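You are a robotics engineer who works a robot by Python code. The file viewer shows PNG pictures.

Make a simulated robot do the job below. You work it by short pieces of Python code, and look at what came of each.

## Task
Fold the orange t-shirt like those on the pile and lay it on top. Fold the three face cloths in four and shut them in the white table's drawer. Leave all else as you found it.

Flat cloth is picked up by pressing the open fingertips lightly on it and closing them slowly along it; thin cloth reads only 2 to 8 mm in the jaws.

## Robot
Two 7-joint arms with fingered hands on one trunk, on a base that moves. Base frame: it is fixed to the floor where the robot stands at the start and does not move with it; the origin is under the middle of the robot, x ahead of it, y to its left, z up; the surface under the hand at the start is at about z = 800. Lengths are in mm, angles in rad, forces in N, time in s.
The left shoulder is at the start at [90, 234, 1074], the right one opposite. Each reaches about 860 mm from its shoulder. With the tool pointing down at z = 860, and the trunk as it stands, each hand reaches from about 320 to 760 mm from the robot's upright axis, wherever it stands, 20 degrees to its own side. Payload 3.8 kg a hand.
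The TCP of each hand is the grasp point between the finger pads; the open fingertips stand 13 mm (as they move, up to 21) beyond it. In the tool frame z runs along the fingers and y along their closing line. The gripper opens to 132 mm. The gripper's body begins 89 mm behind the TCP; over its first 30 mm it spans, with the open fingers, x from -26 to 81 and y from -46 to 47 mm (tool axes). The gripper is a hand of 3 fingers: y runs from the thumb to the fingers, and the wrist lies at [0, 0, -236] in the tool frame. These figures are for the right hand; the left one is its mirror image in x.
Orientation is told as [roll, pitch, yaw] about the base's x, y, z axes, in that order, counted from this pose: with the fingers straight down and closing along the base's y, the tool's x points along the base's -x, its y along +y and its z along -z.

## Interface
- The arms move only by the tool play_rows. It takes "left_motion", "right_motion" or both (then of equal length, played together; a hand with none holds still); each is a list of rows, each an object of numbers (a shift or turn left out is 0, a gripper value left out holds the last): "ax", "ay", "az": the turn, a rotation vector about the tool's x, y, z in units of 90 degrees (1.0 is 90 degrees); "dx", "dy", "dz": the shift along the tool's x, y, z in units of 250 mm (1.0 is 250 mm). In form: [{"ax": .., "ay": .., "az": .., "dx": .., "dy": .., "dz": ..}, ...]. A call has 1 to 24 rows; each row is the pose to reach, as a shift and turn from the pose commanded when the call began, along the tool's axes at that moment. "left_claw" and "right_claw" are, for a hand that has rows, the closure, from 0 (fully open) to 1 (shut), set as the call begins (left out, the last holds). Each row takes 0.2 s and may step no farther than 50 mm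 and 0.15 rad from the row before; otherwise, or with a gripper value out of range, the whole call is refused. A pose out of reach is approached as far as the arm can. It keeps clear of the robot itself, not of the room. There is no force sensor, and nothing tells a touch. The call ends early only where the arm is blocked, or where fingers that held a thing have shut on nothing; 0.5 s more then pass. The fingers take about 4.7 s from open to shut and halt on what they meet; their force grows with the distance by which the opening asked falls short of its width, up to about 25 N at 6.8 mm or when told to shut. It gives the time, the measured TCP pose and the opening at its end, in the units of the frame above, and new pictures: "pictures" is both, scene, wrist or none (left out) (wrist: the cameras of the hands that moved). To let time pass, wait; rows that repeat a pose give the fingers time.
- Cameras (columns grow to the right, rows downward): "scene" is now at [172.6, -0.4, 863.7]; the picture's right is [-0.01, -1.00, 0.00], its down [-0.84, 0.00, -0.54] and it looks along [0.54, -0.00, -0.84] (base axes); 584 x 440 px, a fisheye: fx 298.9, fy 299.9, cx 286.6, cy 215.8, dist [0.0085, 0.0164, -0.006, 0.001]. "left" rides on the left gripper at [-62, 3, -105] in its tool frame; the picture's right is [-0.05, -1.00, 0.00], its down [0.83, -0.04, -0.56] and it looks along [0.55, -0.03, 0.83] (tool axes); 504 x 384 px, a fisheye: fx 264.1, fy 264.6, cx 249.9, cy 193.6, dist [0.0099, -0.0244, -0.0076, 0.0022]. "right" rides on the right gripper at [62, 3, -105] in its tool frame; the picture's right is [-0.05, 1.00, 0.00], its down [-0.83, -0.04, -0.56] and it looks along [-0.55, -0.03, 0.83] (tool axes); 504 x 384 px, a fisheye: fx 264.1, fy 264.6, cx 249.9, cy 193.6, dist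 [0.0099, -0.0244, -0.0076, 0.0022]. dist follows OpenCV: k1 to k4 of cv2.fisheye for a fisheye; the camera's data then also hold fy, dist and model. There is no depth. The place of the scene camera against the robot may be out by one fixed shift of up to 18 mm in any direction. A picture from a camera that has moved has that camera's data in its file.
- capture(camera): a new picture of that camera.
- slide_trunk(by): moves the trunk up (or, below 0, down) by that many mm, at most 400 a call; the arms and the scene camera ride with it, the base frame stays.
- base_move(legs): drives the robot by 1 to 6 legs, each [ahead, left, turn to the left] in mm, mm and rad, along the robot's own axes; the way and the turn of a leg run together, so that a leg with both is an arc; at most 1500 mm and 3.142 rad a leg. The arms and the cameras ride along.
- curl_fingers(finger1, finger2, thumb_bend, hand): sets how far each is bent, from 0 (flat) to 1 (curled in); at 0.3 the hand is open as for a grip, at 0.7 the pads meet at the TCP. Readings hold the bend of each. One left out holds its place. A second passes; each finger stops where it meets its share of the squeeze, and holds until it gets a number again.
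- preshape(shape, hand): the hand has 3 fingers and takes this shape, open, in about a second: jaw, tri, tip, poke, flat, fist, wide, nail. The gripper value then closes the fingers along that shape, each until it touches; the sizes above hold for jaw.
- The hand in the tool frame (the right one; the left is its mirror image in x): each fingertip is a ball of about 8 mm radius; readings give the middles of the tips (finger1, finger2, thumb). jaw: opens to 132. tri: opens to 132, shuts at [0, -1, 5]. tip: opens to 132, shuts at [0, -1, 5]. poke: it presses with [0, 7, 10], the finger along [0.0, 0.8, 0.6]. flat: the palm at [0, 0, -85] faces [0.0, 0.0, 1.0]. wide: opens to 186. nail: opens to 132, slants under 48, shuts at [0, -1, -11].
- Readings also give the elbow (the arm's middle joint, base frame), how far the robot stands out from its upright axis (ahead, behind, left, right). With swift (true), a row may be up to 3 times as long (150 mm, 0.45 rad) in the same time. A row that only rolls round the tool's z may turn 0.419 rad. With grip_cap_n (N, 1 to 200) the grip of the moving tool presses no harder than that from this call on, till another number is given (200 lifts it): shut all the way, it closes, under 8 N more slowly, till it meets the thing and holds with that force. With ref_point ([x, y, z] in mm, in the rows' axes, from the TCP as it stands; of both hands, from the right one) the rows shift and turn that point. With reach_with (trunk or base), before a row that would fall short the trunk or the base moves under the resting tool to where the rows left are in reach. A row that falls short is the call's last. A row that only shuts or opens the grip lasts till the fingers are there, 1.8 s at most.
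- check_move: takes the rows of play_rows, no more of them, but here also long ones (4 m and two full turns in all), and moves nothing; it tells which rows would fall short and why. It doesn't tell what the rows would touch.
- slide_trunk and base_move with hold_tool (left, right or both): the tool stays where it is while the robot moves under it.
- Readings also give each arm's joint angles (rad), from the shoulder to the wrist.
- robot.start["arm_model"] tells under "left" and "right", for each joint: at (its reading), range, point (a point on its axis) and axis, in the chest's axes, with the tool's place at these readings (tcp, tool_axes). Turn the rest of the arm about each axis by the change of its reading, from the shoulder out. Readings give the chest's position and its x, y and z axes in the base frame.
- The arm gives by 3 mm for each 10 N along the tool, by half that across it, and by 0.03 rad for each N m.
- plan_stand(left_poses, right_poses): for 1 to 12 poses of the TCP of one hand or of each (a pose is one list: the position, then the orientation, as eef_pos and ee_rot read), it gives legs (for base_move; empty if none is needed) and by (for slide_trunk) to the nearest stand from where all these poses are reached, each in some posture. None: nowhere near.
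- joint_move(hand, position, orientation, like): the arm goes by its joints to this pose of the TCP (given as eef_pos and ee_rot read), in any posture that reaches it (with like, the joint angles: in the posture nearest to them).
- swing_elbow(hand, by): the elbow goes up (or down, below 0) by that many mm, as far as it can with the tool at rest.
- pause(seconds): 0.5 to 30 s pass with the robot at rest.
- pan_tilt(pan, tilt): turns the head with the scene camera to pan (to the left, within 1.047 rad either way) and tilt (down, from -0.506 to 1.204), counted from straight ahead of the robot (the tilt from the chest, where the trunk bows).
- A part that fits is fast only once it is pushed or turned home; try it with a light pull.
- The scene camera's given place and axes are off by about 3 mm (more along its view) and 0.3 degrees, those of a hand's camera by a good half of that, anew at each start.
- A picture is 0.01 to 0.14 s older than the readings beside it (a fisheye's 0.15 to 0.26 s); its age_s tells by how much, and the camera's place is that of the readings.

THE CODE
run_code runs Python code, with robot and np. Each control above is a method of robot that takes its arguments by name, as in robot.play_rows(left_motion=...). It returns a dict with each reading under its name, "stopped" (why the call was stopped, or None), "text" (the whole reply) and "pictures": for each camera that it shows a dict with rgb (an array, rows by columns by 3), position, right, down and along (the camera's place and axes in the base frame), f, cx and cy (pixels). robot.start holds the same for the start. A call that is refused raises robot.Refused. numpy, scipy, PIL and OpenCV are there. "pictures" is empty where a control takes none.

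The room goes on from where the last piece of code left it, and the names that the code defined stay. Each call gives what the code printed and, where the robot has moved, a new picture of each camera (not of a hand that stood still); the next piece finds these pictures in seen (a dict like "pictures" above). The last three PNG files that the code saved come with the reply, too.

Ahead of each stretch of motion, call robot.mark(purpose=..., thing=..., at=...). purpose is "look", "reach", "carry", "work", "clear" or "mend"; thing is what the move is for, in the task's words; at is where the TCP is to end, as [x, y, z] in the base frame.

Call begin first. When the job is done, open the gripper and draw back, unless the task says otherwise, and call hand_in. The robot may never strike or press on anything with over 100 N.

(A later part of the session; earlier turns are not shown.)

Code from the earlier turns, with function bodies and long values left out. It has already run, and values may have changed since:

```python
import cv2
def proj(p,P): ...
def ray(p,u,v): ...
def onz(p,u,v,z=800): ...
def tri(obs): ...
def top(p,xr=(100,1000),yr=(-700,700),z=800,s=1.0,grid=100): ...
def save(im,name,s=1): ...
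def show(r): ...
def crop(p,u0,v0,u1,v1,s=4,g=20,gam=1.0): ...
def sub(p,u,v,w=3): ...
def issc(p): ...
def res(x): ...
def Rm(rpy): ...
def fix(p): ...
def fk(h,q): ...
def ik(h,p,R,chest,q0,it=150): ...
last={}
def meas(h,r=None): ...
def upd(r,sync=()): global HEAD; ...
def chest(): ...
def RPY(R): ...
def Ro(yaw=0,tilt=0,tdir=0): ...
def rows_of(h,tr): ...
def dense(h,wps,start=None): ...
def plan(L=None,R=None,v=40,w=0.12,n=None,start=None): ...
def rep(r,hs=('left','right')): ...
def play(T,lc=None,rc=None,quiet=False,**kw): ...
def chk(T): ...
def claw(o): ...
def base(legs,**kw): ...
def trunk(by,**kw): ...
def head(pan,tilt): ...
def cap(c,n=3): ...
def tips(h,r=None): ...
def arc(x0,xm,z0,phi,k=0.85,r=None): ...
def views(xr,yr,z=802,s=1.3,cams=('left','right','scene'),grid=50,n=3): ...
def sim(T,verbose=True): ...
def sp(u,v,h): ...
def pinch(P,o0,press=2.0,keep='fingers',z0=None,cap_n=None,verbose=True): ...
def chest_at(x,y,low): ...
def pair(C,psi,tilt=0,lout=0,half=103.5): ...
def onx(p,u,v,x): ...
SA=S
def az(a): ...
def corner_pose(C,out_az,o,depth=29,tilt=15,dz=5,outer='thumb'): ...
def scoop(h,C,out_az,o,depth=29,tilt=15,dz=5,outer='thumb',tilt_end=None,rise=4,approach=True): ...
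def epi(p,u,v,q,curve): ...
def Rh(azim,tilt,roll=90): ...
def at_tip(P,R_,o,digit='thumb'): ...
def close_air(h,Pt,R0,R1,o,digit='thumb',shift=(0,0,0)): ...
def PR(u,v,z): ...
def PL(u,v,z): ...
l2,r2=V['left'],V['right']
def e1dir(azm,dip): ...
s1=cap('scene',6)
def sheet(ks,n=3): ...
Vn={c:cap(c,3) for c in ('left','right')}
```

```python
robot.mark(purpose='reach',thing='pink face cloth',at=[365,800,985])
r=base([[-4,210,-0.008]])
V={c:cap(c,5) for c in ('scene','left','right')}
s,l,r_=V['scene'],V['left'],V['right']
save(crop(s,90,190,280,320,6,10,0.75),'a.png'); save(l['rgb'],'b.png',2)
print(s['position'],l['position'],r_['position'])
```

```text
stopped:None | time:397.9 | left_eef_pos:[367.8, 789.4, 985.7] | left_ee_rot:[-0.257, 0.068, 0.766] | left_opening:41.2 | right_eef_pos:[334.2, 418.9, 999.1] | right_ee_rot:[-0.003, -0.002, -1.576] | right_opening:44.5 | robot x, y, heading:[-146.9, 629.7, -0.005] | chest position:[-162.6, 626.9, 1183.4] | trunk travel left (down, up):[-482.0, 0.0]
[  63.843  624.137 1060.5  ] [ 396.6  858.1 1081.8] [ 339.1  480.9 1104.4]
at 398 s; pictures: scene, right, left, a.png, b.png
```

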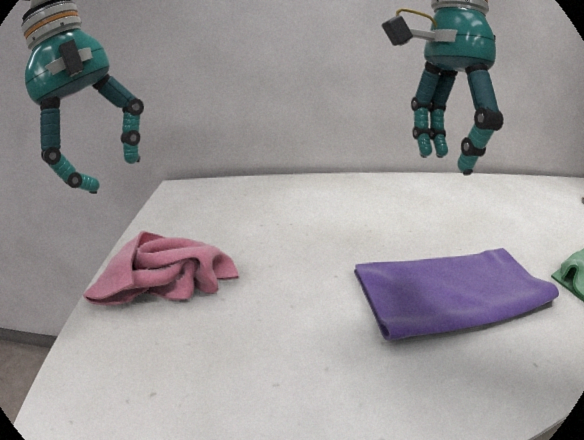

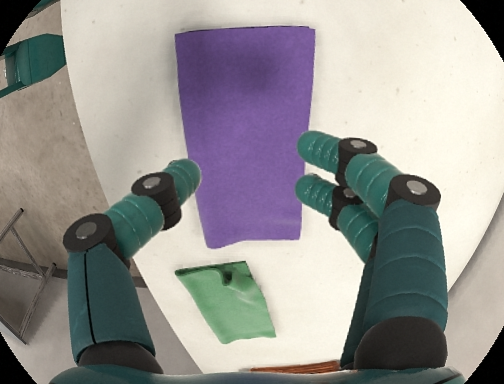

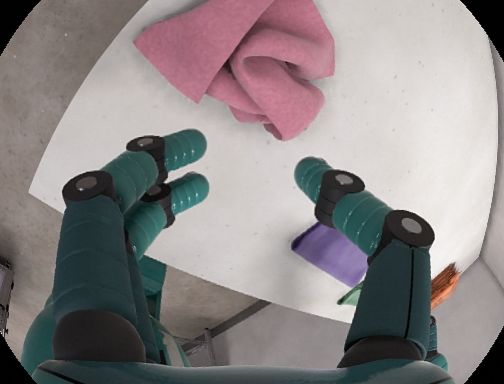

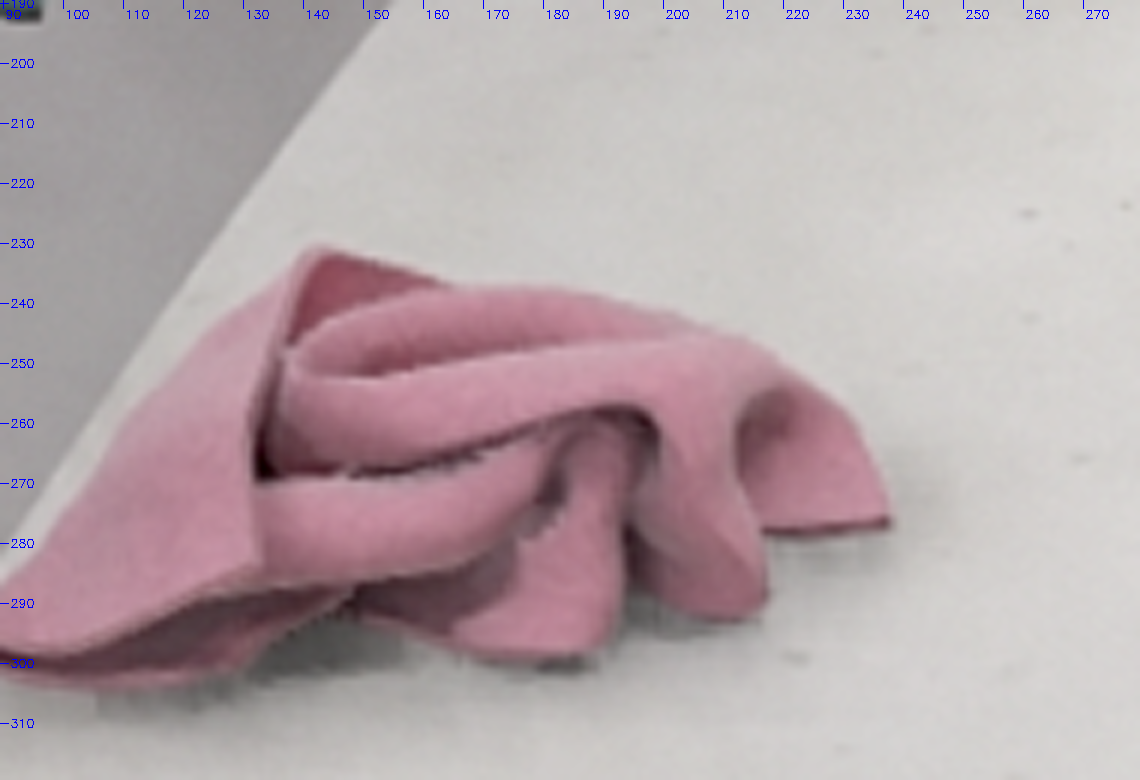

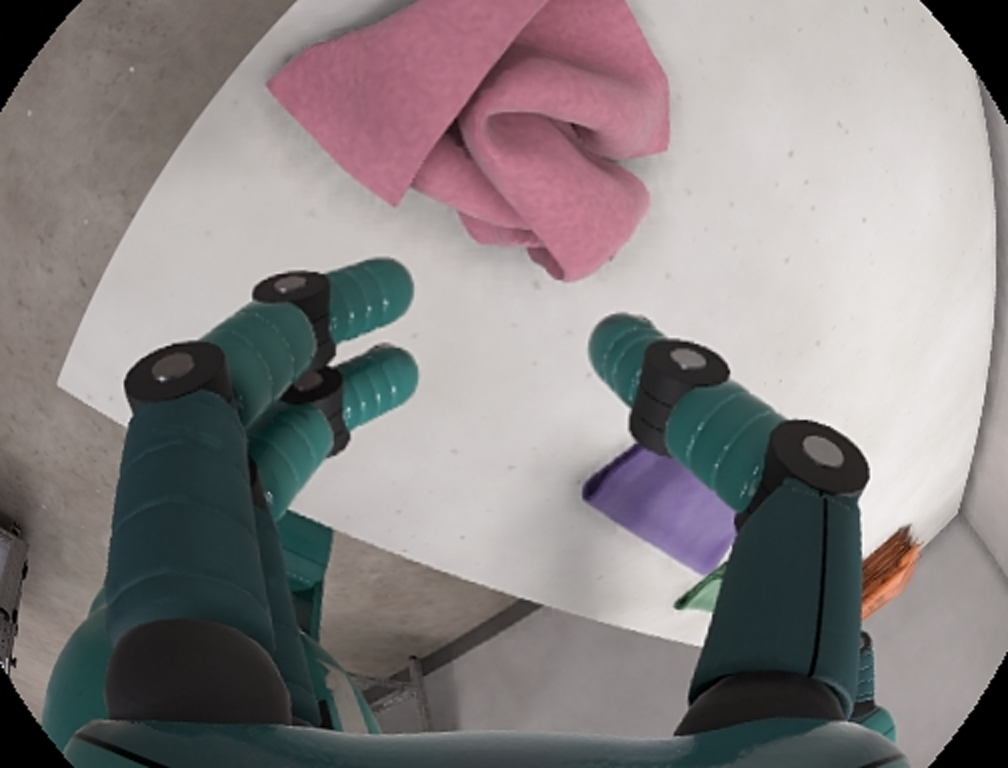

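```python
save(crop(s,80,240,170,315,11,10,0.7),'a.png'); save(crop(l,125,10,285,135,7,10,0.8),'b.png')
print('P3',tri([(s,132.5,284),(l,198.5,103)]),tri([(s1,19,281),(l,198.5,103)]))
near=[(198.5,103),(180,91),(165,78),(150,61),(133,42)]
for uv in [(125,287),(117,291),(108,295.5),(98,298.5),(86,297.5)]: print(uv,epi(s,*uv,l,near))
far=[(198.5,103),(208,85),(228,60),(250,30),(272,0)]
for uv in [(131.5,275),(131,265),(133,254),(137,240)]: print(uv,epi(s,*uv,l,far))
print('roll',tri([(s,140,287),(l,206,94)]))
print('low',onz(s,105,304,801),onz(s,125,303,801),onz(s,146,292,801))
```

```text
P3 (array([350.739, 790.196, 835.554]), [1.1498120631712097, 1.149812063171325]) (array([349.321, 790.968, 836.058]), [2.674350402341289, 2.674350402341365])
(125, 287) (array([348.8, 802.9, 831.4]), np.float64(0.1))
(117, 291) (array([347.2, 816.1, 825.8]), np.float64(0.1))
(108, 295.5) (array([346.7, 832.7, 818. ]), np.float64(0.2))
(98, 298.5) (array([348.8, 853. , 810.2]), np.float64(0.1))
(86, 297.5) (array([351.8, 875.7, 808.4]), np.float64(0.3))
(131.5, 275) (array([358.4, 793.1, 843.5]), np.float64(0.2))
(131, 265) (array([374.7, 798.4, 847.8]), np.float64(0.1))
(133, 254) (array([395.7, 801.9, 851.6]), np.float64(0.1))
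(137, 240) (array([434.8, 809.6, 851.3]), np.float64(0.2))
roll (array([360.599, 786.954, 822.529]), [0.5654630859946558, 0.5654630859947514])
low [348.353 844.779 801.   ] [351.88  814.065 801.   ] [375.882 789.245 801.   ]
at 398 s; pictures: a.png, b.png
```

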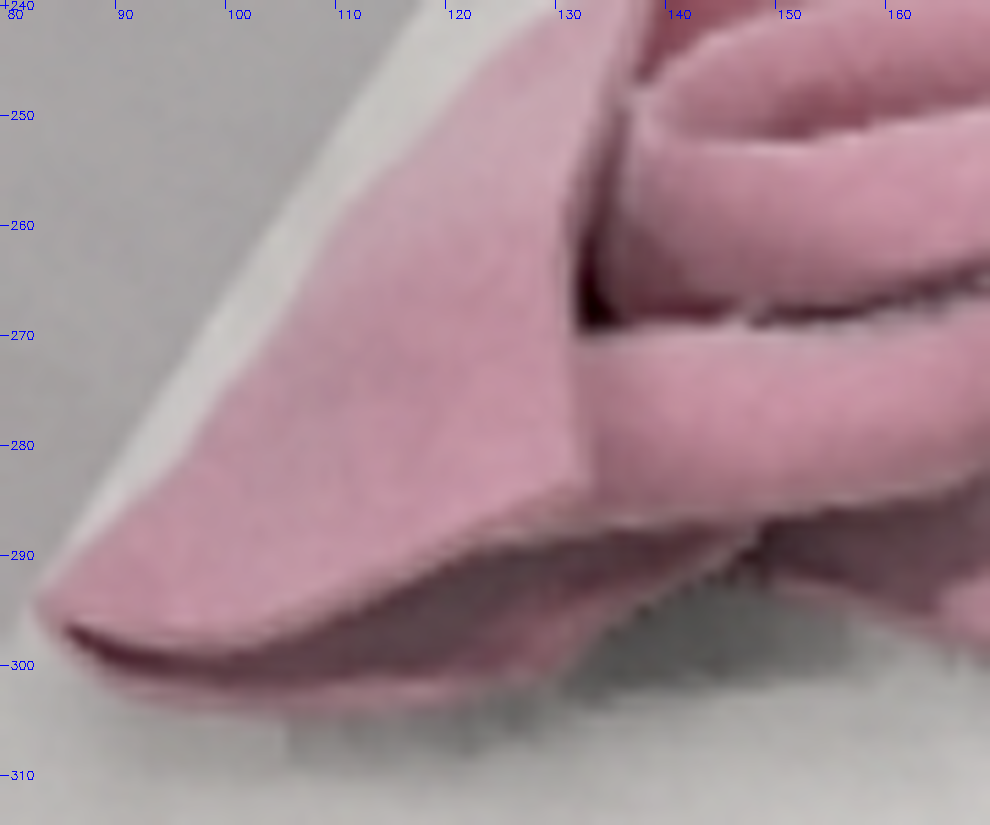

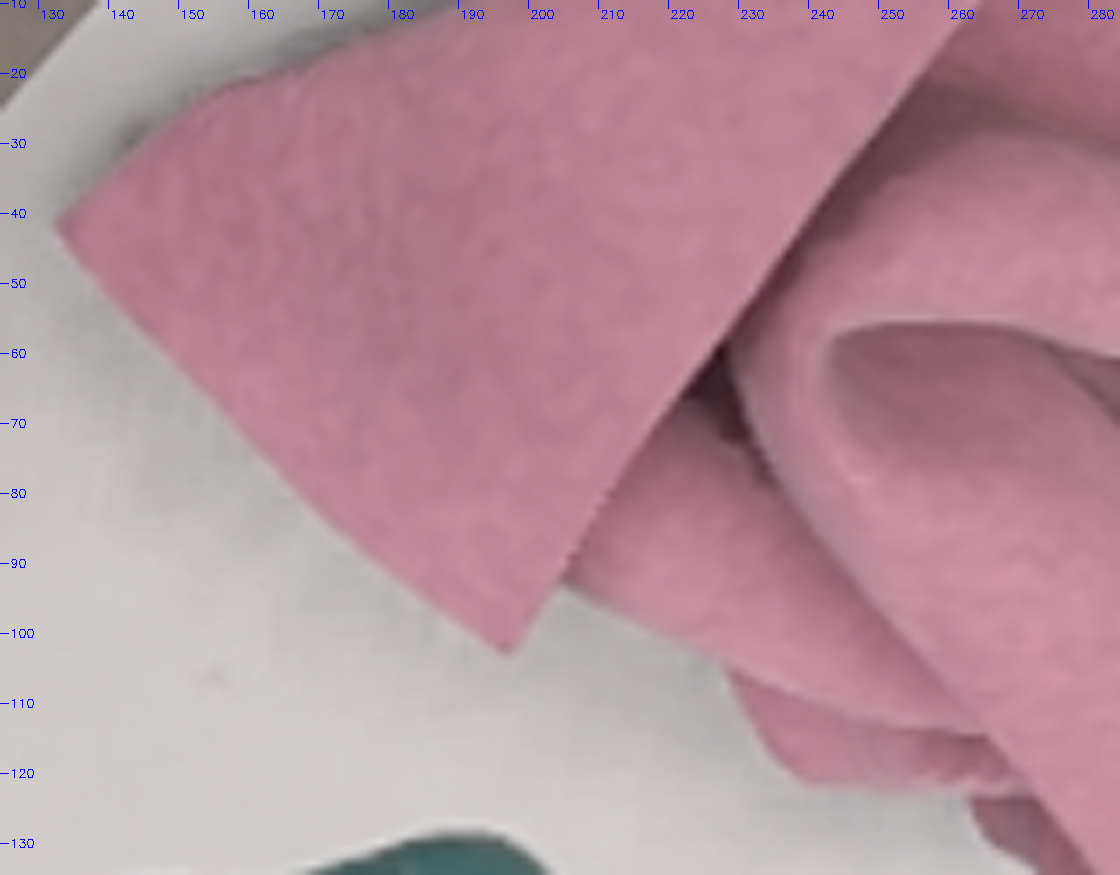

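```python
Rg=Ro(-70,50,20); o=46
pre=at_tip([328,790,821],Rg,o)
robot.mark(purpose='reach',thing='pink face cloth',at=list(pre))
T=plan(L=[((325,780,935),Ro(-20,25,0)),(pre+[-18,-6,26],Ro(-62,47,18)),(pre,Rg)],v=30)
print(len(T['left']))
if sim(T):
    play(T,lc=claw(o)); print(tips('left'))
    l3=cap('left',4); s3=cap('scene',3)
    save(crop(l3,190,70,420,270,4.5,20,0.8),'a.png'); save(crop(s3,60,220,220,340,6,10,0.8),'b.png')
```

```text
23
left err 0.2 margins [0.89 0.85 0.15 0.37 0.38 0.78 2.66] q4 1.69 2.14 elbow z 1271
t=403.6 stopped=None
 left: [344.  795.8 849.8] err [0.213 0.054 1.777] roterr [ 0.1 -0.2  0.2] open 46.5 q [ 1.88  0.53 -2.32  2.02 -2.51  1.3  -0.44] elbow [199.4, 886.9, 1256.1]
[[370.391 792.623 870.436]
 [362.845 815.526 869.874]
 [327.231 789.945 822.819]]
at 404 s; pictures: scene, left, a.png, b.png
```

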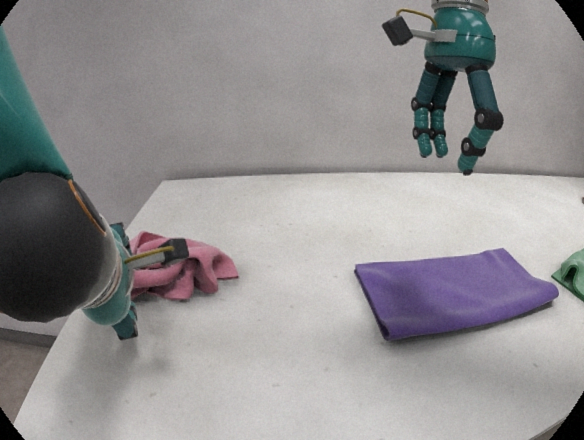

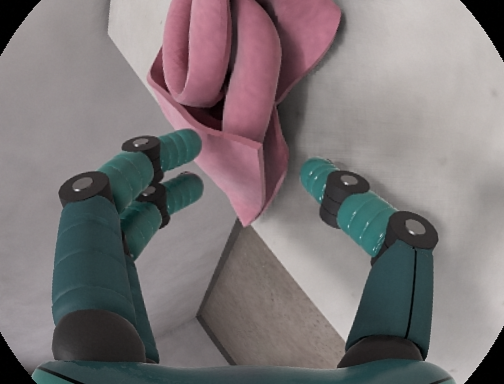

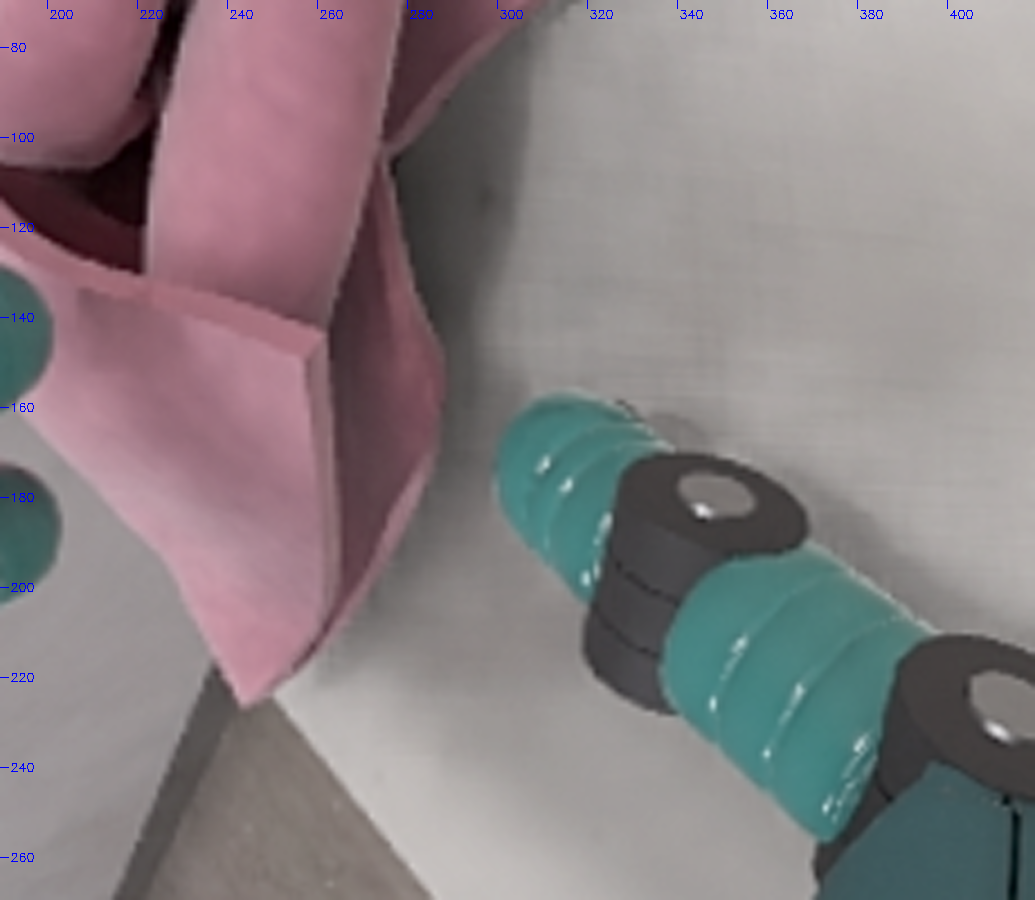

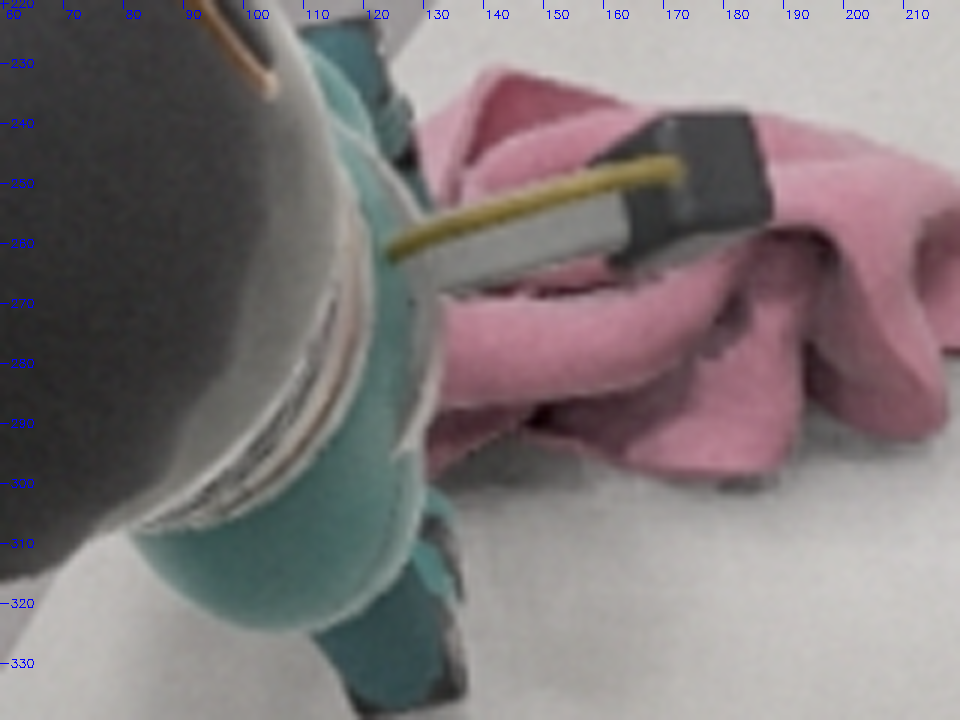

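```python
print('P3',tri([(l3,260,145),(l,198.5,103)]),tri([(l3,260,145),(s,132.5,284)]))
print([onz(l,*uv,823).round() for uv in [(206,94),(217,99),(228,104),(245,110)]])
print('near edge',[epi(l3,*uv,l,near) for uv in [(261,160),(262,180),(263,200)]])
print('far edge',[epi(l3,*uv,l,far) for uv in [(240,137),(220,132),(200,124)]])
print('bottom hem',tri([(l3,288,152),(s,128,302)]))
```

```text
P3 (array([353.405, 788.668, 838.088]), [2.0147274447530665, 2.01472744475299]) (array([366.125, 800.729, 823.299]), [0.5252101034856547, 0.5252101034856582])
[array([361., 787., 823.]), array([365., 774., 823.]), array([368., 762., 823.]), array([376., 744., 823.])]
near edge [(array([351.3, 794.3, 837.7]), np.float64(0.1)), (array([348.5, 808.2, 833.7]), np.float64(0.3)), (array([347.6, 829.5, 825. ]), np.float64(0.1))]
far edge [(array([370.7, 795.3, 836.8]), np.float64(0.1)), (array([380.2, 797.6, 843. ]), np.float64(0.3)), (array([393.6, 800.6, 847.7]), np.float64(0.1))]
bottom hem (array([368.549, 819.461, 788.106]), [0.042312362258830144, 0.042312362258961636])
at 404 s; pictures: none, as the robot has not moved
```

```python
W=[([345,797,820],50),([353,801,822],51),([357,803,838],57),([364,806,851],63),([371,808,855],65)]
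Ws=[(at_tip(p,Ro(-70,t,20),o),Ro(-70,t,20)) for p,t in W]
robot.mark(purpose='reach',thing='pink face cloth',at=list(Ws[-1][0]))
T=plan(L=Ws,v=9,w=0.06)
print(len(T['left']))
if sim(T):
    play(T); print(tips('left'))
    l4=cap('left',3); save(crop(l4,190,70,420,270,4.5,20,0.8),'a.png')
```

```text
10
left err 0.2 margins [1.08 0.88 0.18 0.5  0.24 0.52 2.52] q4 1.96 2.02 elbow z 1250
t=405.9 stopped=None
 left: [379.8 811.1 886.6] err [ 0.123 -0.058  1.15 ] roterr [0.  0.2 0.1] open 46.5 q [ 1.84  0.52 -2.33  1.98 -2.64  1.51 -0.43] elbow [200.1, 890.9, 1242.9]
[[400.619 805.779 912.497]
 [393.227 828.737 912.21 ]
 [369.901 807.862 856.023]]
at 406 s; pictures: scene, left, a.png
```

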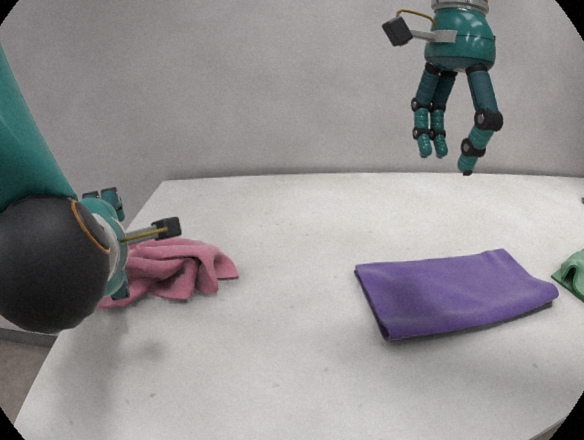

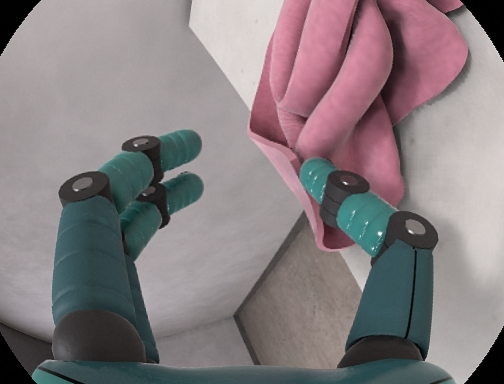

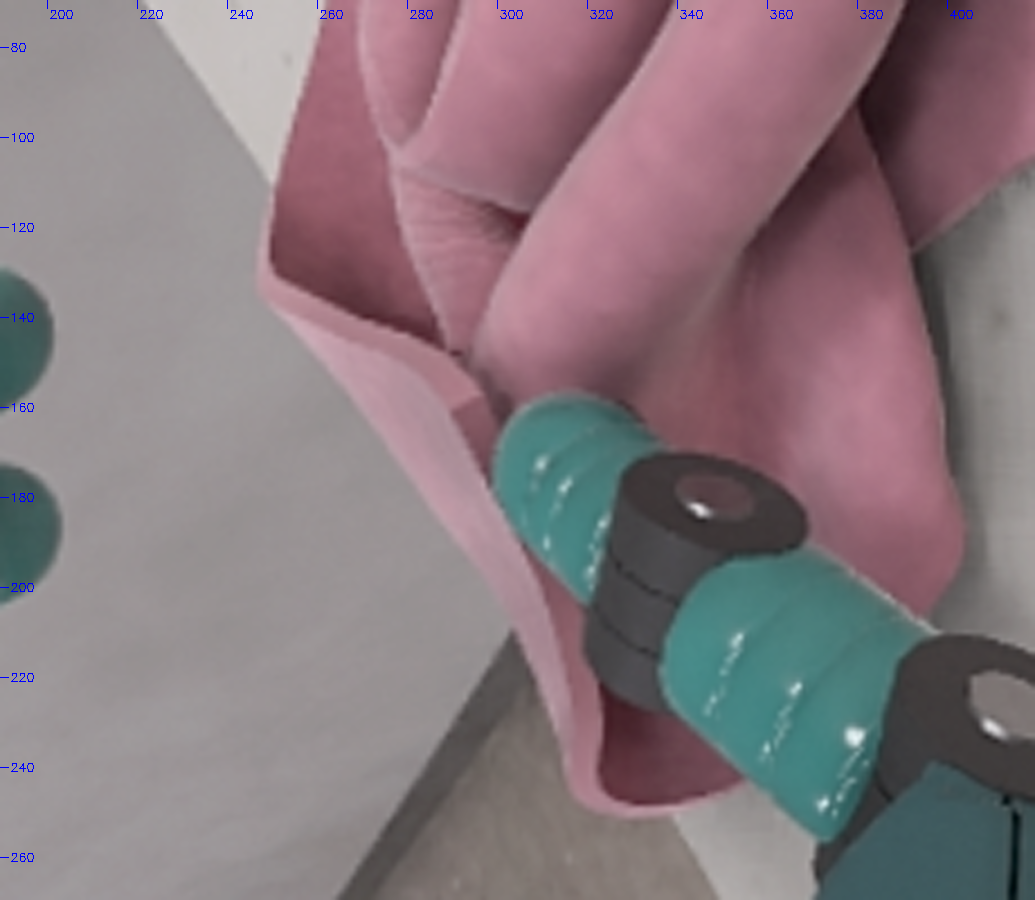

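```python
s4=cap('scene',4); save(crop(s4,80,200,200,320,8,10,0.7),'a.png')
p_,R_=meas('left')
for uv in [(292,161),(300,183),(311,205),(272,144),(249,133)]:
    d=ray(l4,*uv); print(uv,[( (l4['position']+t*d).round().tolist()) for t in (110,120,130,140,150)])
print(proj(l4,tips('left'))[0], np.linalg.norm(tips('left')[2]-l4['position']))
save(crop(l4,270,130,340,215,12,10,0.8),'b.png')
```

```text
(292, 161) [[372.0, 793.0, 875.0], [377.0, 800.0, 870.0], [382.0, 806.0, 864.0], [388.0, 813.0, 859.0], [393.0, 819.0, 853.0]]
(300, 183) [[363.0, 798.0, 874.0], [368.0, 805.0, 868.0], [373.0, 812.0, 863.0], [377.0, 819.0, 857.0], [382.0, 826.0, 852.0]]
(311, 205) [[354.0, 802.0, 872.0], [358.0, 809.0, 866.0], [362.0, 816.0, 860.0], [365.0, 824.0, 855.0], [369.0, 831.0, 849.0]]
(272, 144) [[380.0, 790.0, 881.0], [386.0, 797.0, 876.0], [392.0, 803.0, 871.0], [398.0, 809.0, 867.0], [404.0, 815.0, 862.0]]
(249, 133) [[387.0, 789.0, 889.0], [394.0, 795.0, 885.0], [400.0, 801.0, 881.0], [407.0, 807.0, 877.0], [414.0, 814.0, 872.0]]
[[184.536 148.647]
 [188.217 191.25 ]
 [316.258 179.392]] 129.85410709874864
at 406 s; pictures: a.png, b.png
```

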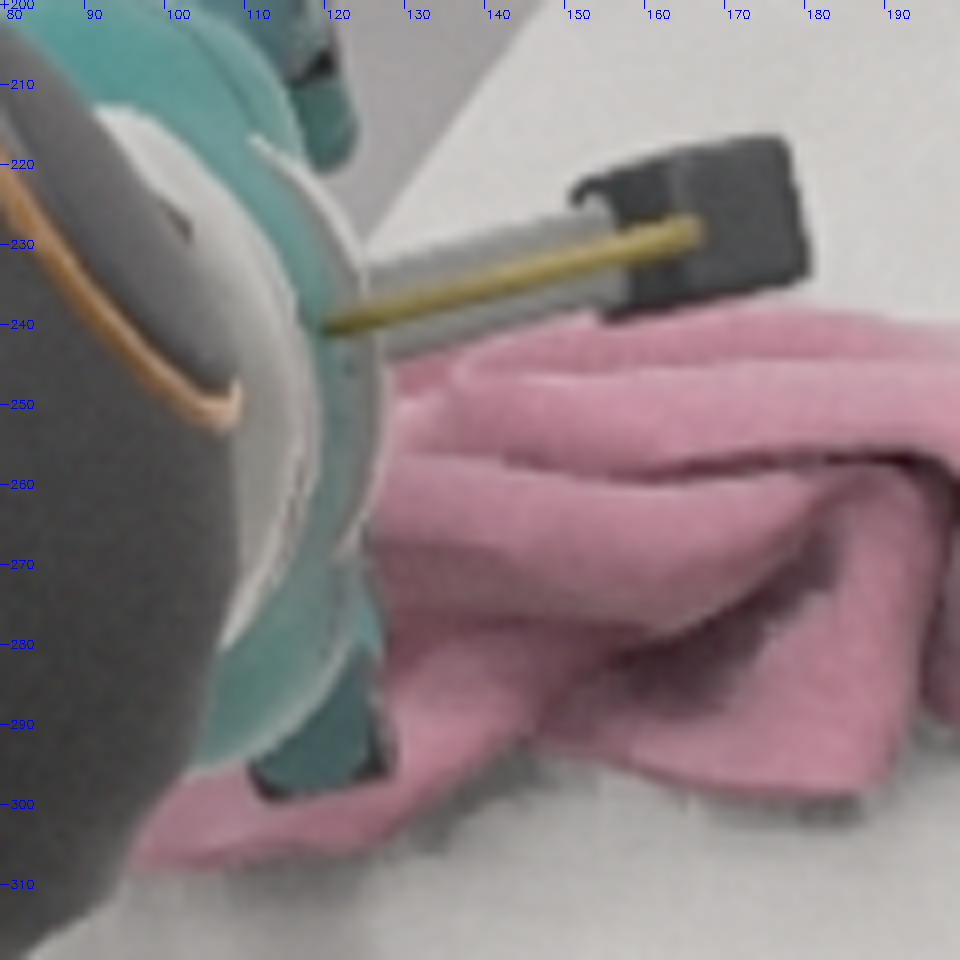

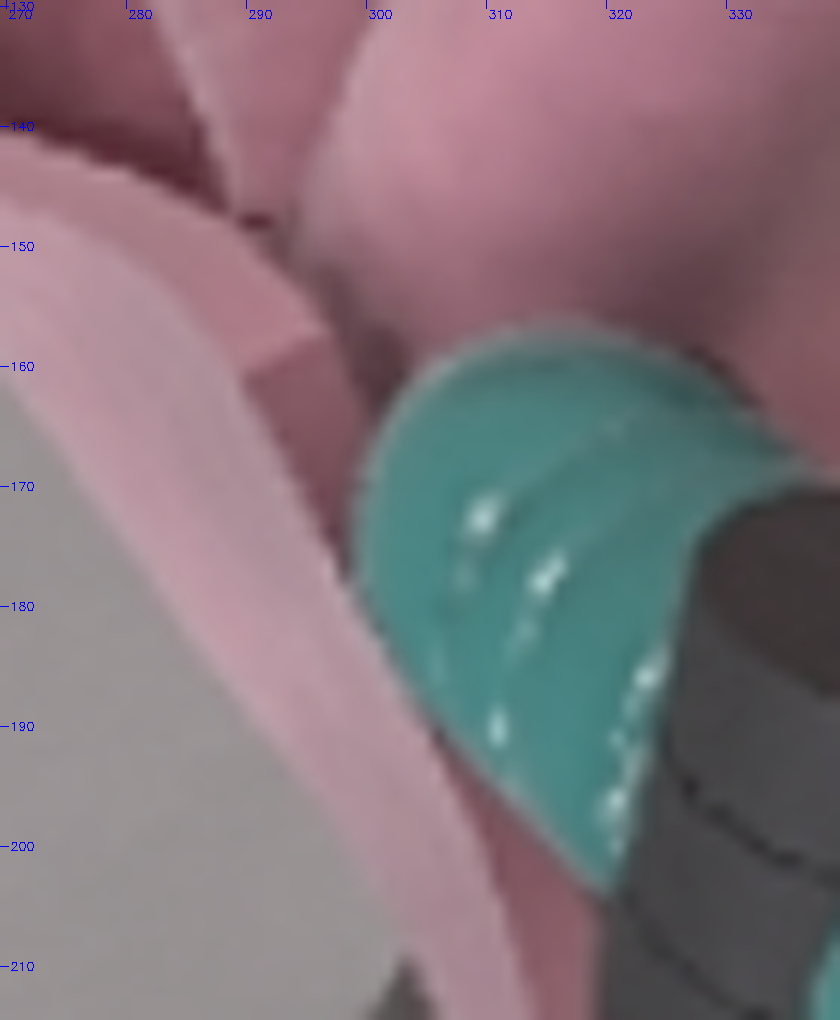

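```python
robot.mark(purpose='mend',thing='pink face cloth',at=list(at_tip([374,812,838],Ro(-70,58,20),o)))
W=[([369,808,845],62),([374,812,838],58)]
T=plan(L=[(at_tip(p,Ro(-70,t,20),o),Ro(-70,t,20)) for p,t in W],v=8,w=0.06)
if sim(T):
    play(T); print(tips('left'))
    l4=cap('left',3); save(crop(l4,210,90,420,270,5,20,0.8),'a.png')
```

```text
left err 0.1 margins [1.13 0.92 0.24 0.53 0.22 0.5  2.51] q4 1.95 1.98 elbow z 1241
t=407.6 stopped=None
 left: [385.7 816.1 868.3] err [-0.4   -0.304  1.202] roterr [ 0.2 -0.2  0.1] open 46.5 q [ 1.84  0.57 -2.32  1.95 -2.61  1.36 -0.49] elbow [198.1, 904.8, 1247.1]
[[409.201 811.765 891.992]
 [401.767 834.708 891.599]
 [372.571 811.677 839.119]]
at 408 s; pictures: scene, left, a.png
```

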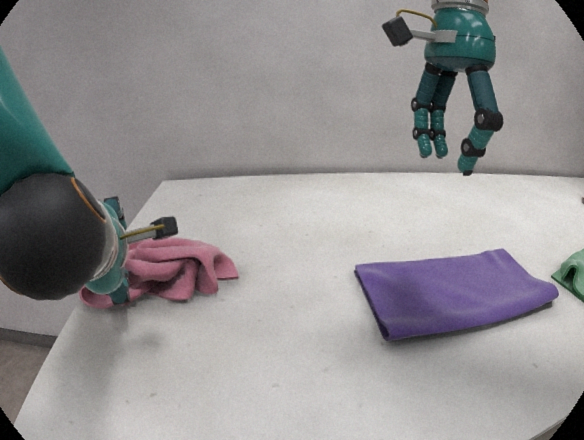

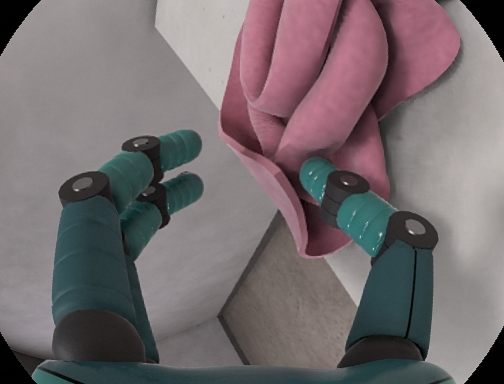

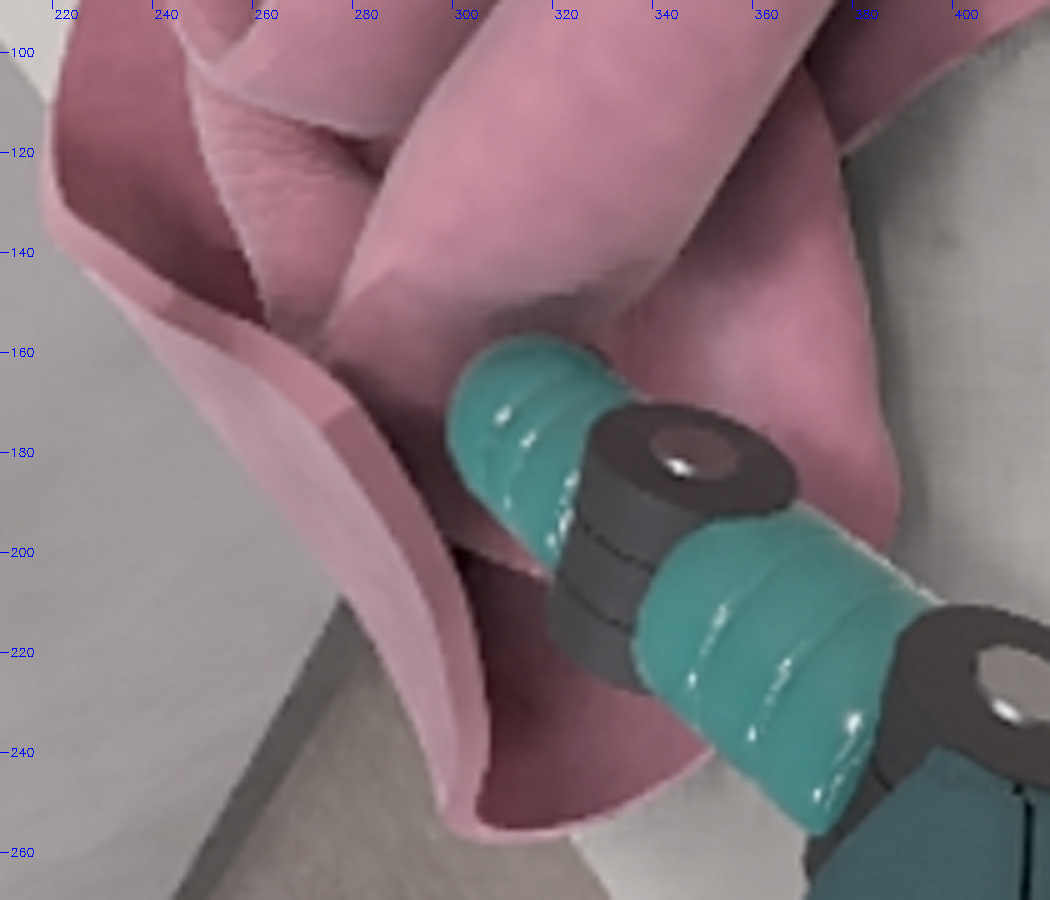

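```python
prev=[np.array(x,float) for x in ([372,793,875],[393,819,853])]
def closest(p,uv,a,b):
    d=ray(p,*uv); e=(b-a)/np.linalg.norm(b-a); A=np.stack([d,-e],1); t=np.linalg.lstsq(A,a-p['position'],rcond=None)[0]
    return (p['position']+t[0]*d).round(1),np.linalg.norm(A@t-(a-p['position'])).round(1),t[0].round()
print(closest(l4,(278,173),*prev))
for uv in [(278,173),(294,195),(303,220),(303,252),(245,149),(221,130),(300,200),(278,150)]:
    d=ray(l4,*uv); print(uv,[( (l4['position']+t*d).round().tolist()) for t in (120,130,140,150,165)])
s4=cap('scene',4); save(crop(s4,70,200,200,320,8,10,0.7),'a.png')
```

```text
(array([349.5, 764. , 896.4]), np.float64(2.4), np.float64(53.0))
(278, 173) [[381.0, 810.0, 858.0], [385.0, 817.0, 853.0], [390.0, 823.0, 847.0], [395.0, 830.0, 841.0], [402.0, 840.0, 833.0]]
(294, 195) [[370.0, 814.0, 855.0], [373.0, 821.0, 849.0], [377.0, 828.0, 843.0], [381.0, 835.0, 837.0], [386.0, 846.0, 828.0]]
(303, 220) [[359.0, 819.0, 855.0], [361.0, 826.0, 849.0], [364.0, 834.0, 843.0], [367.0, 841.0, 837.0], [371.0, 853.0, 828.0]]
(303, 252) [[347.0, 826.0, 860.0], [349.0, 834.0, 854.0], [351.0, 842.0, 849.0], [353.0, 850.0, 843.0], [355.0, 862.0, 835.0]]
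(245, 149) [[396.0, 806.0, 868.0], [402.0, 813.0, 864.0], [407.0, 819.0, 859.0], [413.0, 826.0, 854.0], [422.0, 835.0, 847.0]]
(221, 130) [[406.0, 802.0, 877.0], [413.0, 808.0, 872.0], [419.0, 814.0, 868.0], [426.0, 820.0, 864.0], [436.0, 829.0, 858.0]]
(300, 200) [[366.0, 814.0, 854.0], [370.0, 821.0, 847.0], [373.0, 828.0, 841.0], [377.0, 836.0, 835.0], [382.0, 846.0, 826.0]]
(278, 150) [[388.0, 803.0, 856.0], [393.0, 809.0, 850.0], [398.0, 815.0, 845.0], [404.0, 821.0, 839.0], [411.0, 830.0, 830.0]]
at 408 s; pictures: a.png
```

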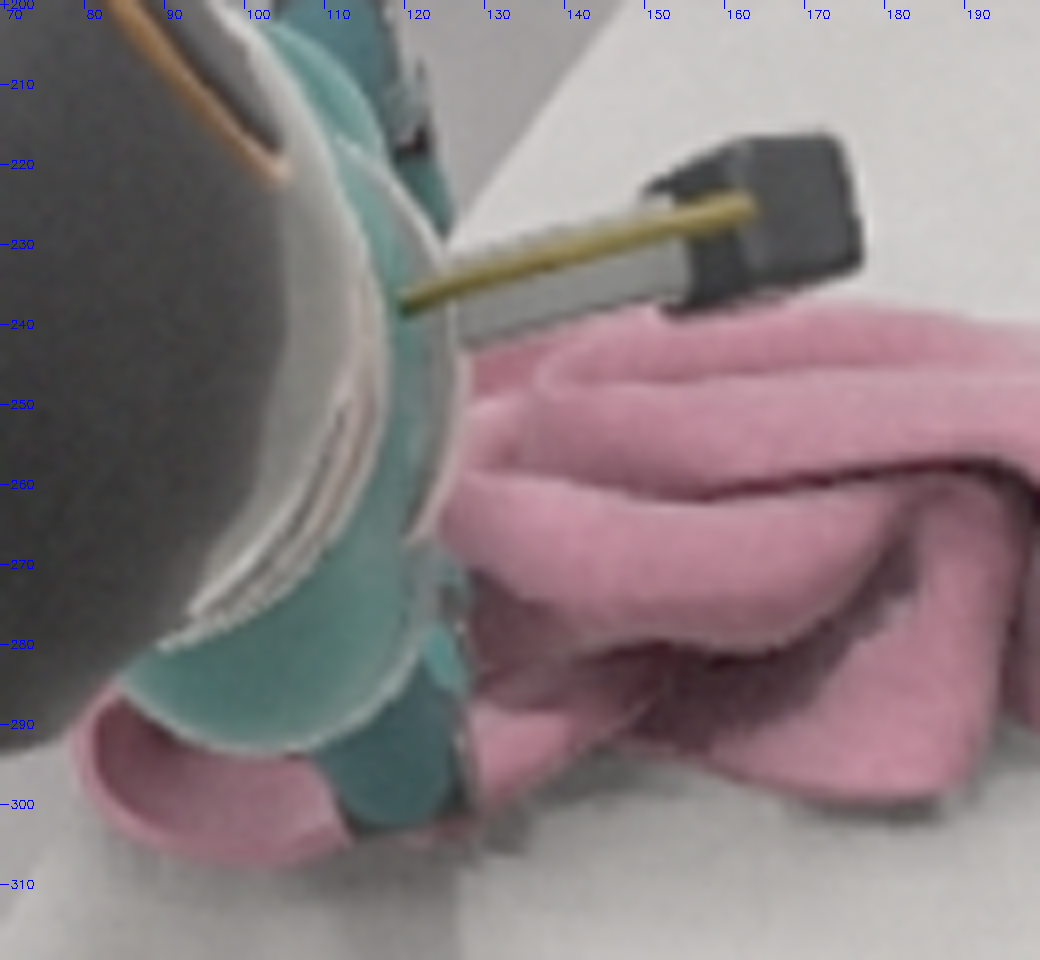

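```python
Rg=Ro(-64,52,26)
robot.mark(purpose='mend',thing='pink face cloth',at=list(at_tip([338,826,826],Rg,o)))
T=plan(L=[(at_tip([350,808,833],Ro(-68,55,22),o),Ro(-68,55,22)),(at_tip([338,826,826],Rg,o),Rg)],v=12,w=0.06)
if sim(T):
    play(T); print(tips('left'))
    l5=cap('left',3); save(crop(l5,170,50,420,270,4.2,20,0.8),'a.png')
    s5=cap('scene',3); save(crop(s5,60,200,200,330,7,10,0.7),'b.png')
```

```text
left err 0.2 margins [1.13 0.97 0.25 0.5  0.26 0.63 2.51] q4 1.96 2.01 elbow z 1246
t=409.1 stopped=None
 left: [352.4 832.1 855. ] err [ 0.157 -0.847  1.407] roterr [ 0.  -0.  -0.2] open 46.5 q [ 1.83  0.62 -2.28  2.01 -2.51  1.36 -0.48] elbow [195.9, 919.2, 1246.9]
[[378.388 831.211 876.36 ]
 [368.675 853.283 875.823]
 [337.038 825.016 827.481]]
at 409 s; pictures: scene, left, a.png, b.png
```

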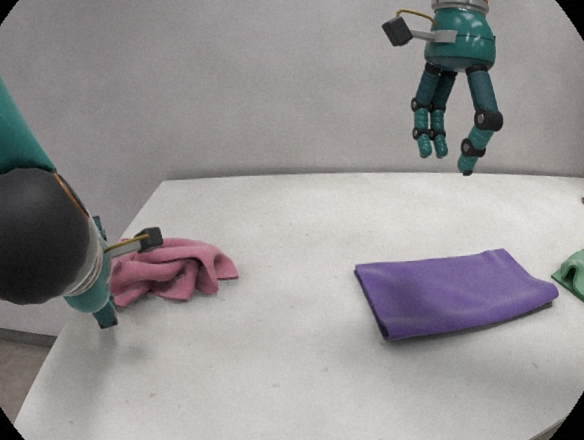

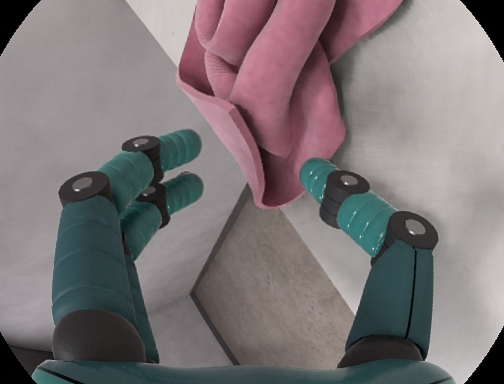

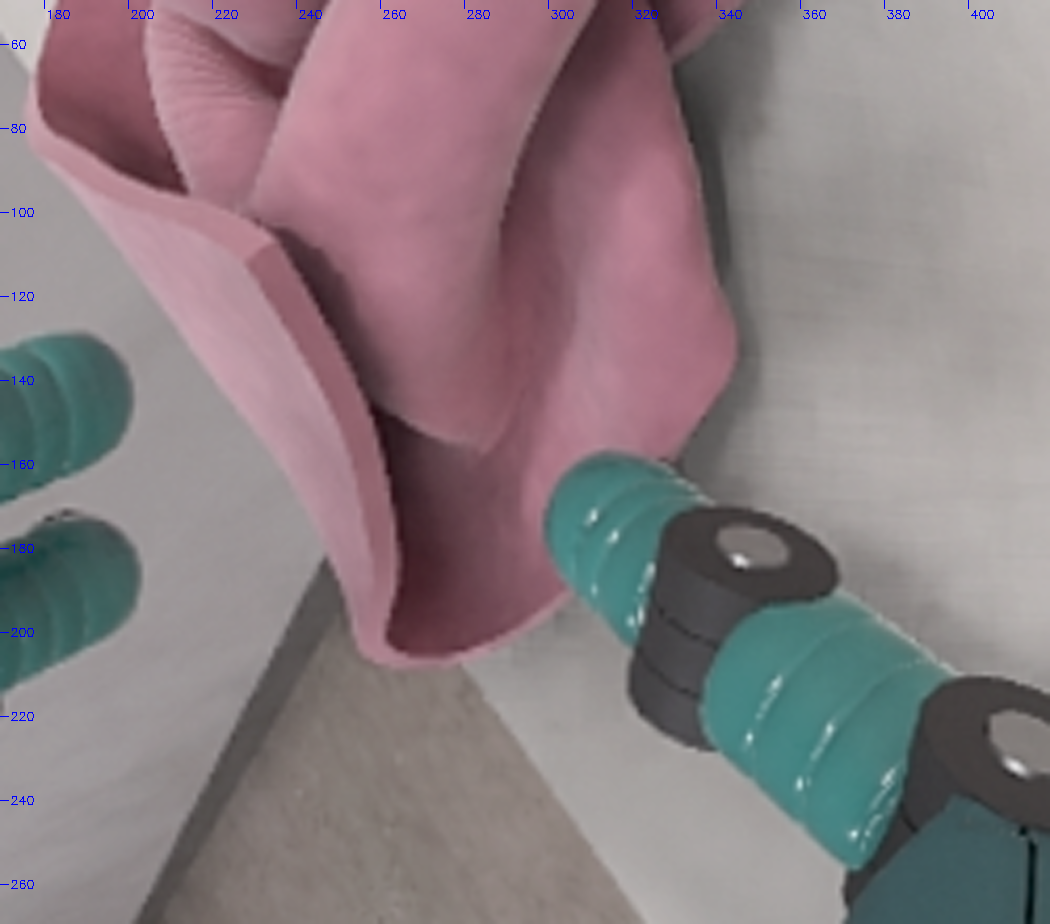

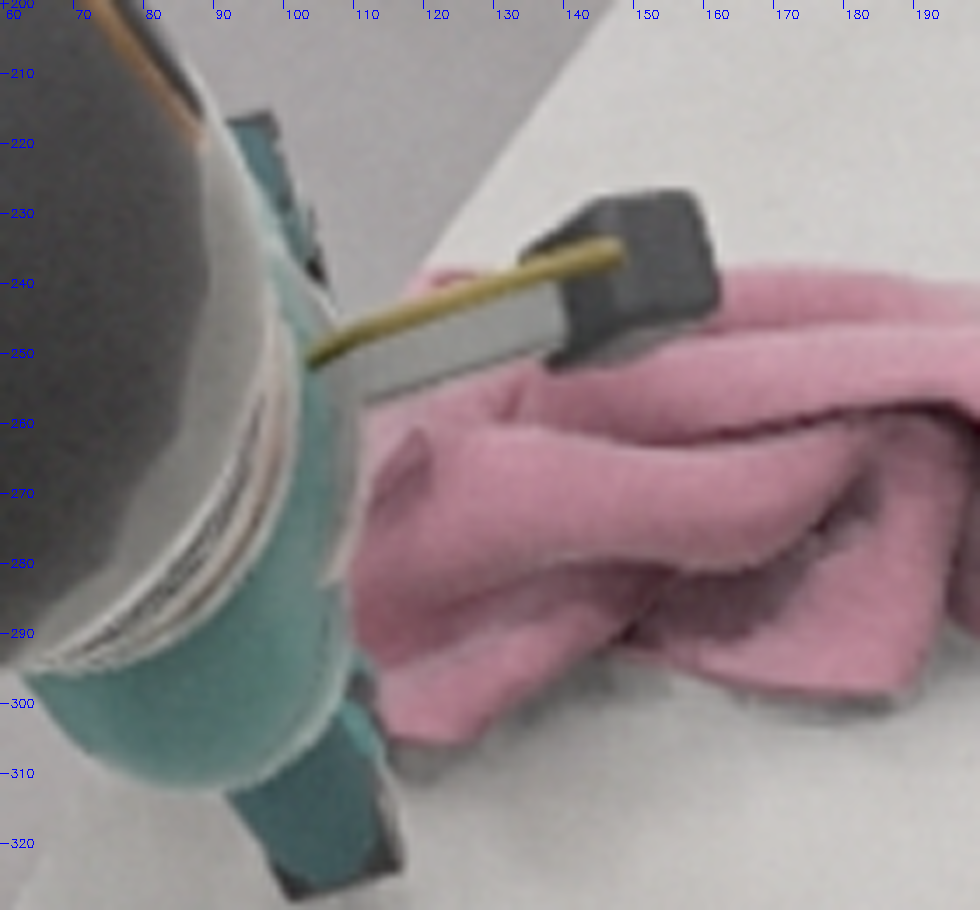

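```python
print('corner',tri([(l5,231,109),(s5,119,260.5)]),tri([(l5,231,109),(l4,278,173)]))
ne5=[(231,109),(247,133),(256,152),(260,170),(261,188),(258,203)]
print([epi(l4,*uv,l5,ne5) for uv in [(294,195),(300,210),(304,230)]])
print([epi(s5,*uv,l5,ne5) for uv in [(115,266),(111.5,273)]])
C=tri([(l5,231,109),(s5,119,260.5)])[0]
for uv in ne5[1:]+[(284,158),(259,146)]:
    d=ray(l5,*uv); print(uv,[( (l5['position']+t*d).round().tolist(),round(np.linalg.norm(l5['position']+t*d-C))) for t in (130,140,150,160)])
```

```text
corner (array([394.542, 827.344, 842.323]), [0.37269502237066193, 0.3726950223707795]) (array([389.191, 822.097, 847.371]), [0.4845807245260607, 0.48458072452591766])
[(array([ 529.7, 1122. ,  598.2]), np.float64(0.0)), (array([394.9, 891.7, 794.3]), np.float64(0.0)), (array([370.2, 868.8, 820. ]), np.float64(0.0))]
[(array([390.4, 834.5, 836.2]), np.float64(0.0)), (array([390.1, 844.2, 824.2]), np.float64(4.6))]
(247, 133) [([373.0, 824.0, 846.0], 22), ([378.0, 830.0, 841.0], 17), ([383.0, 837.0, 835.0], 17), ([388.0, 843.0, 829.0], 22)]
(256, 152) [([364.0, 829.0, 845.0], 31), ([369.0, 836.0, 839.0], 28), ([373.0, 843.0, 833.0], 28), ([377.0, 849.0, 827.0], 32)]
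(260, 170) [([357.0, 834.0, 846.0], 39), ([360.0, 841.0, 840.0], 37), ([364.0, 848.0, 834.0], 38), ([368.0, 855.0, 828.0], 41)]
(261, 188) [([350.0, 839.0, 848.0], 47), ([353.0, 847.0, 842.0], 46), ([356.0, 854.0, 836.0], 47), ([359.0, 862.0, 830.0], 50)]
(258, 203) [([345.0, 844.0, 851.0], 53), ([348.0, 851.0, 846.0], 53), ([350.0, 859.0, 840.0], 54), ([353.0, 867.0, 835.0], 58)]
(284, 158) [([354.0, 826.0, 835.0], 41), ([358.0, 832.0, 829.0], 39), ([362.0, 839.0, 822.0], 40), ([365.0, 845.0, 815.0], 44)]
(259, 146) [([365.0, 827.0, 843.0], 29), ([370.0, 833.0, 837.0], 26), ([374.0, 840.0, 831.0], 26), ([379.0, 846.0, 825.0], 30)]
at 409 s; pictures: none, as the robot has not moved
```

```python
rim5=[(256,152),(260,170),(261,188),(258,203),(264,207),(280,205),(303,190)]
for uv in [(86,285),(81,290),(81.5,297),(90,304),(102,306.5)]: print(uv,epi(s4,*uv,l5,rim5))
print('roll tip',tri([(l5,284,158),(s5,110,286)]))
print('hem pt',tri([(l5,343,133),(s5,124,305)]),tri([(l5,343,133),(l4,389,188)]))
save(crop(s5,95,245,140,300,16,5,0.9),'a.png')
```

```text
(86, 285) (array([348.3, 864.1, 834.1]), np.float64(0.1))
(81, 290) (array([353.7, 881.3, 820.7]), np.float64(0.1))
(81.5, 297) (array([432.4, 957. , 739. ]), np.float64(0.0))
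(90, 304) (array([350.4, 873.5, 798.3]), np.float64(0.2))
(102, 306.5) (array([346. , 850.7, 798.8]), np.float64(16.6))
roll tip (array([359.084, 833.888, 825.797]), [0.9471311728587356, 0.947131172858497])
hem pt (array([351.607, 815.832, 797.683]), [1.7566006730589347, 1.756600673058747]) (array([354.723, 818.413, 787.169]), [1.391934552307136, 1.3919345523071402])
at 409 s; pictures: a.png
```

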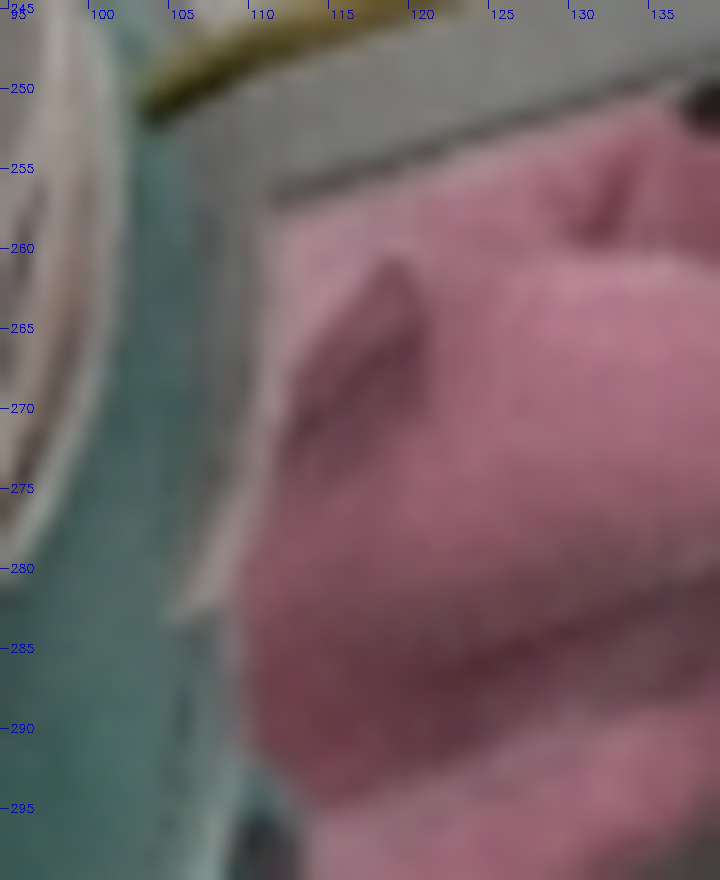

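```python
W=[([338,852,819],50,22),([356,858,818],50,20),([373,859,820],51,20),([379,855,838],57,20),([385,849,846],60,20)]
Ws=[(at_tip(p,Ro(a-90,t,a),o),Ro(a-90,t,a)) for p,t,a in W]
robot.mark(purpose='reach',thing='pink face cloth',at=list(Ws[-1][0]))
T=plan(L=Ws,v=11,w=0.06)
print(len(T['left']))
if sim(T):
    play(T); print(tips('left'))
    l6=cap('left',3); save(crop(l6,190,70,420,280,4.5,20,0.8),'a.png')
```

```text
11
left err 0.3 margins [1.13 1.03 0.2  0.47 0.16 0.66 2.45] q4 1.94 2.04 elbow z 1247
t=411.6 stopped=None
 left: [396.  852.8 877. ] err [-0.138 -0.254  1.47 ] roterr [0.1 0.  0. ] open 46.5 q [ 1.76  0.73 -2.25  1.97 -2.74  1.39 -0.6 ] elbow [188.0, 959.9, 1235.1]
[[418.797 848.185 901.319]
 [411.398 871.14  900.953]
 [383.722 848.703 847.404]]
at 412 s; pictures: scene, left, a.png
```

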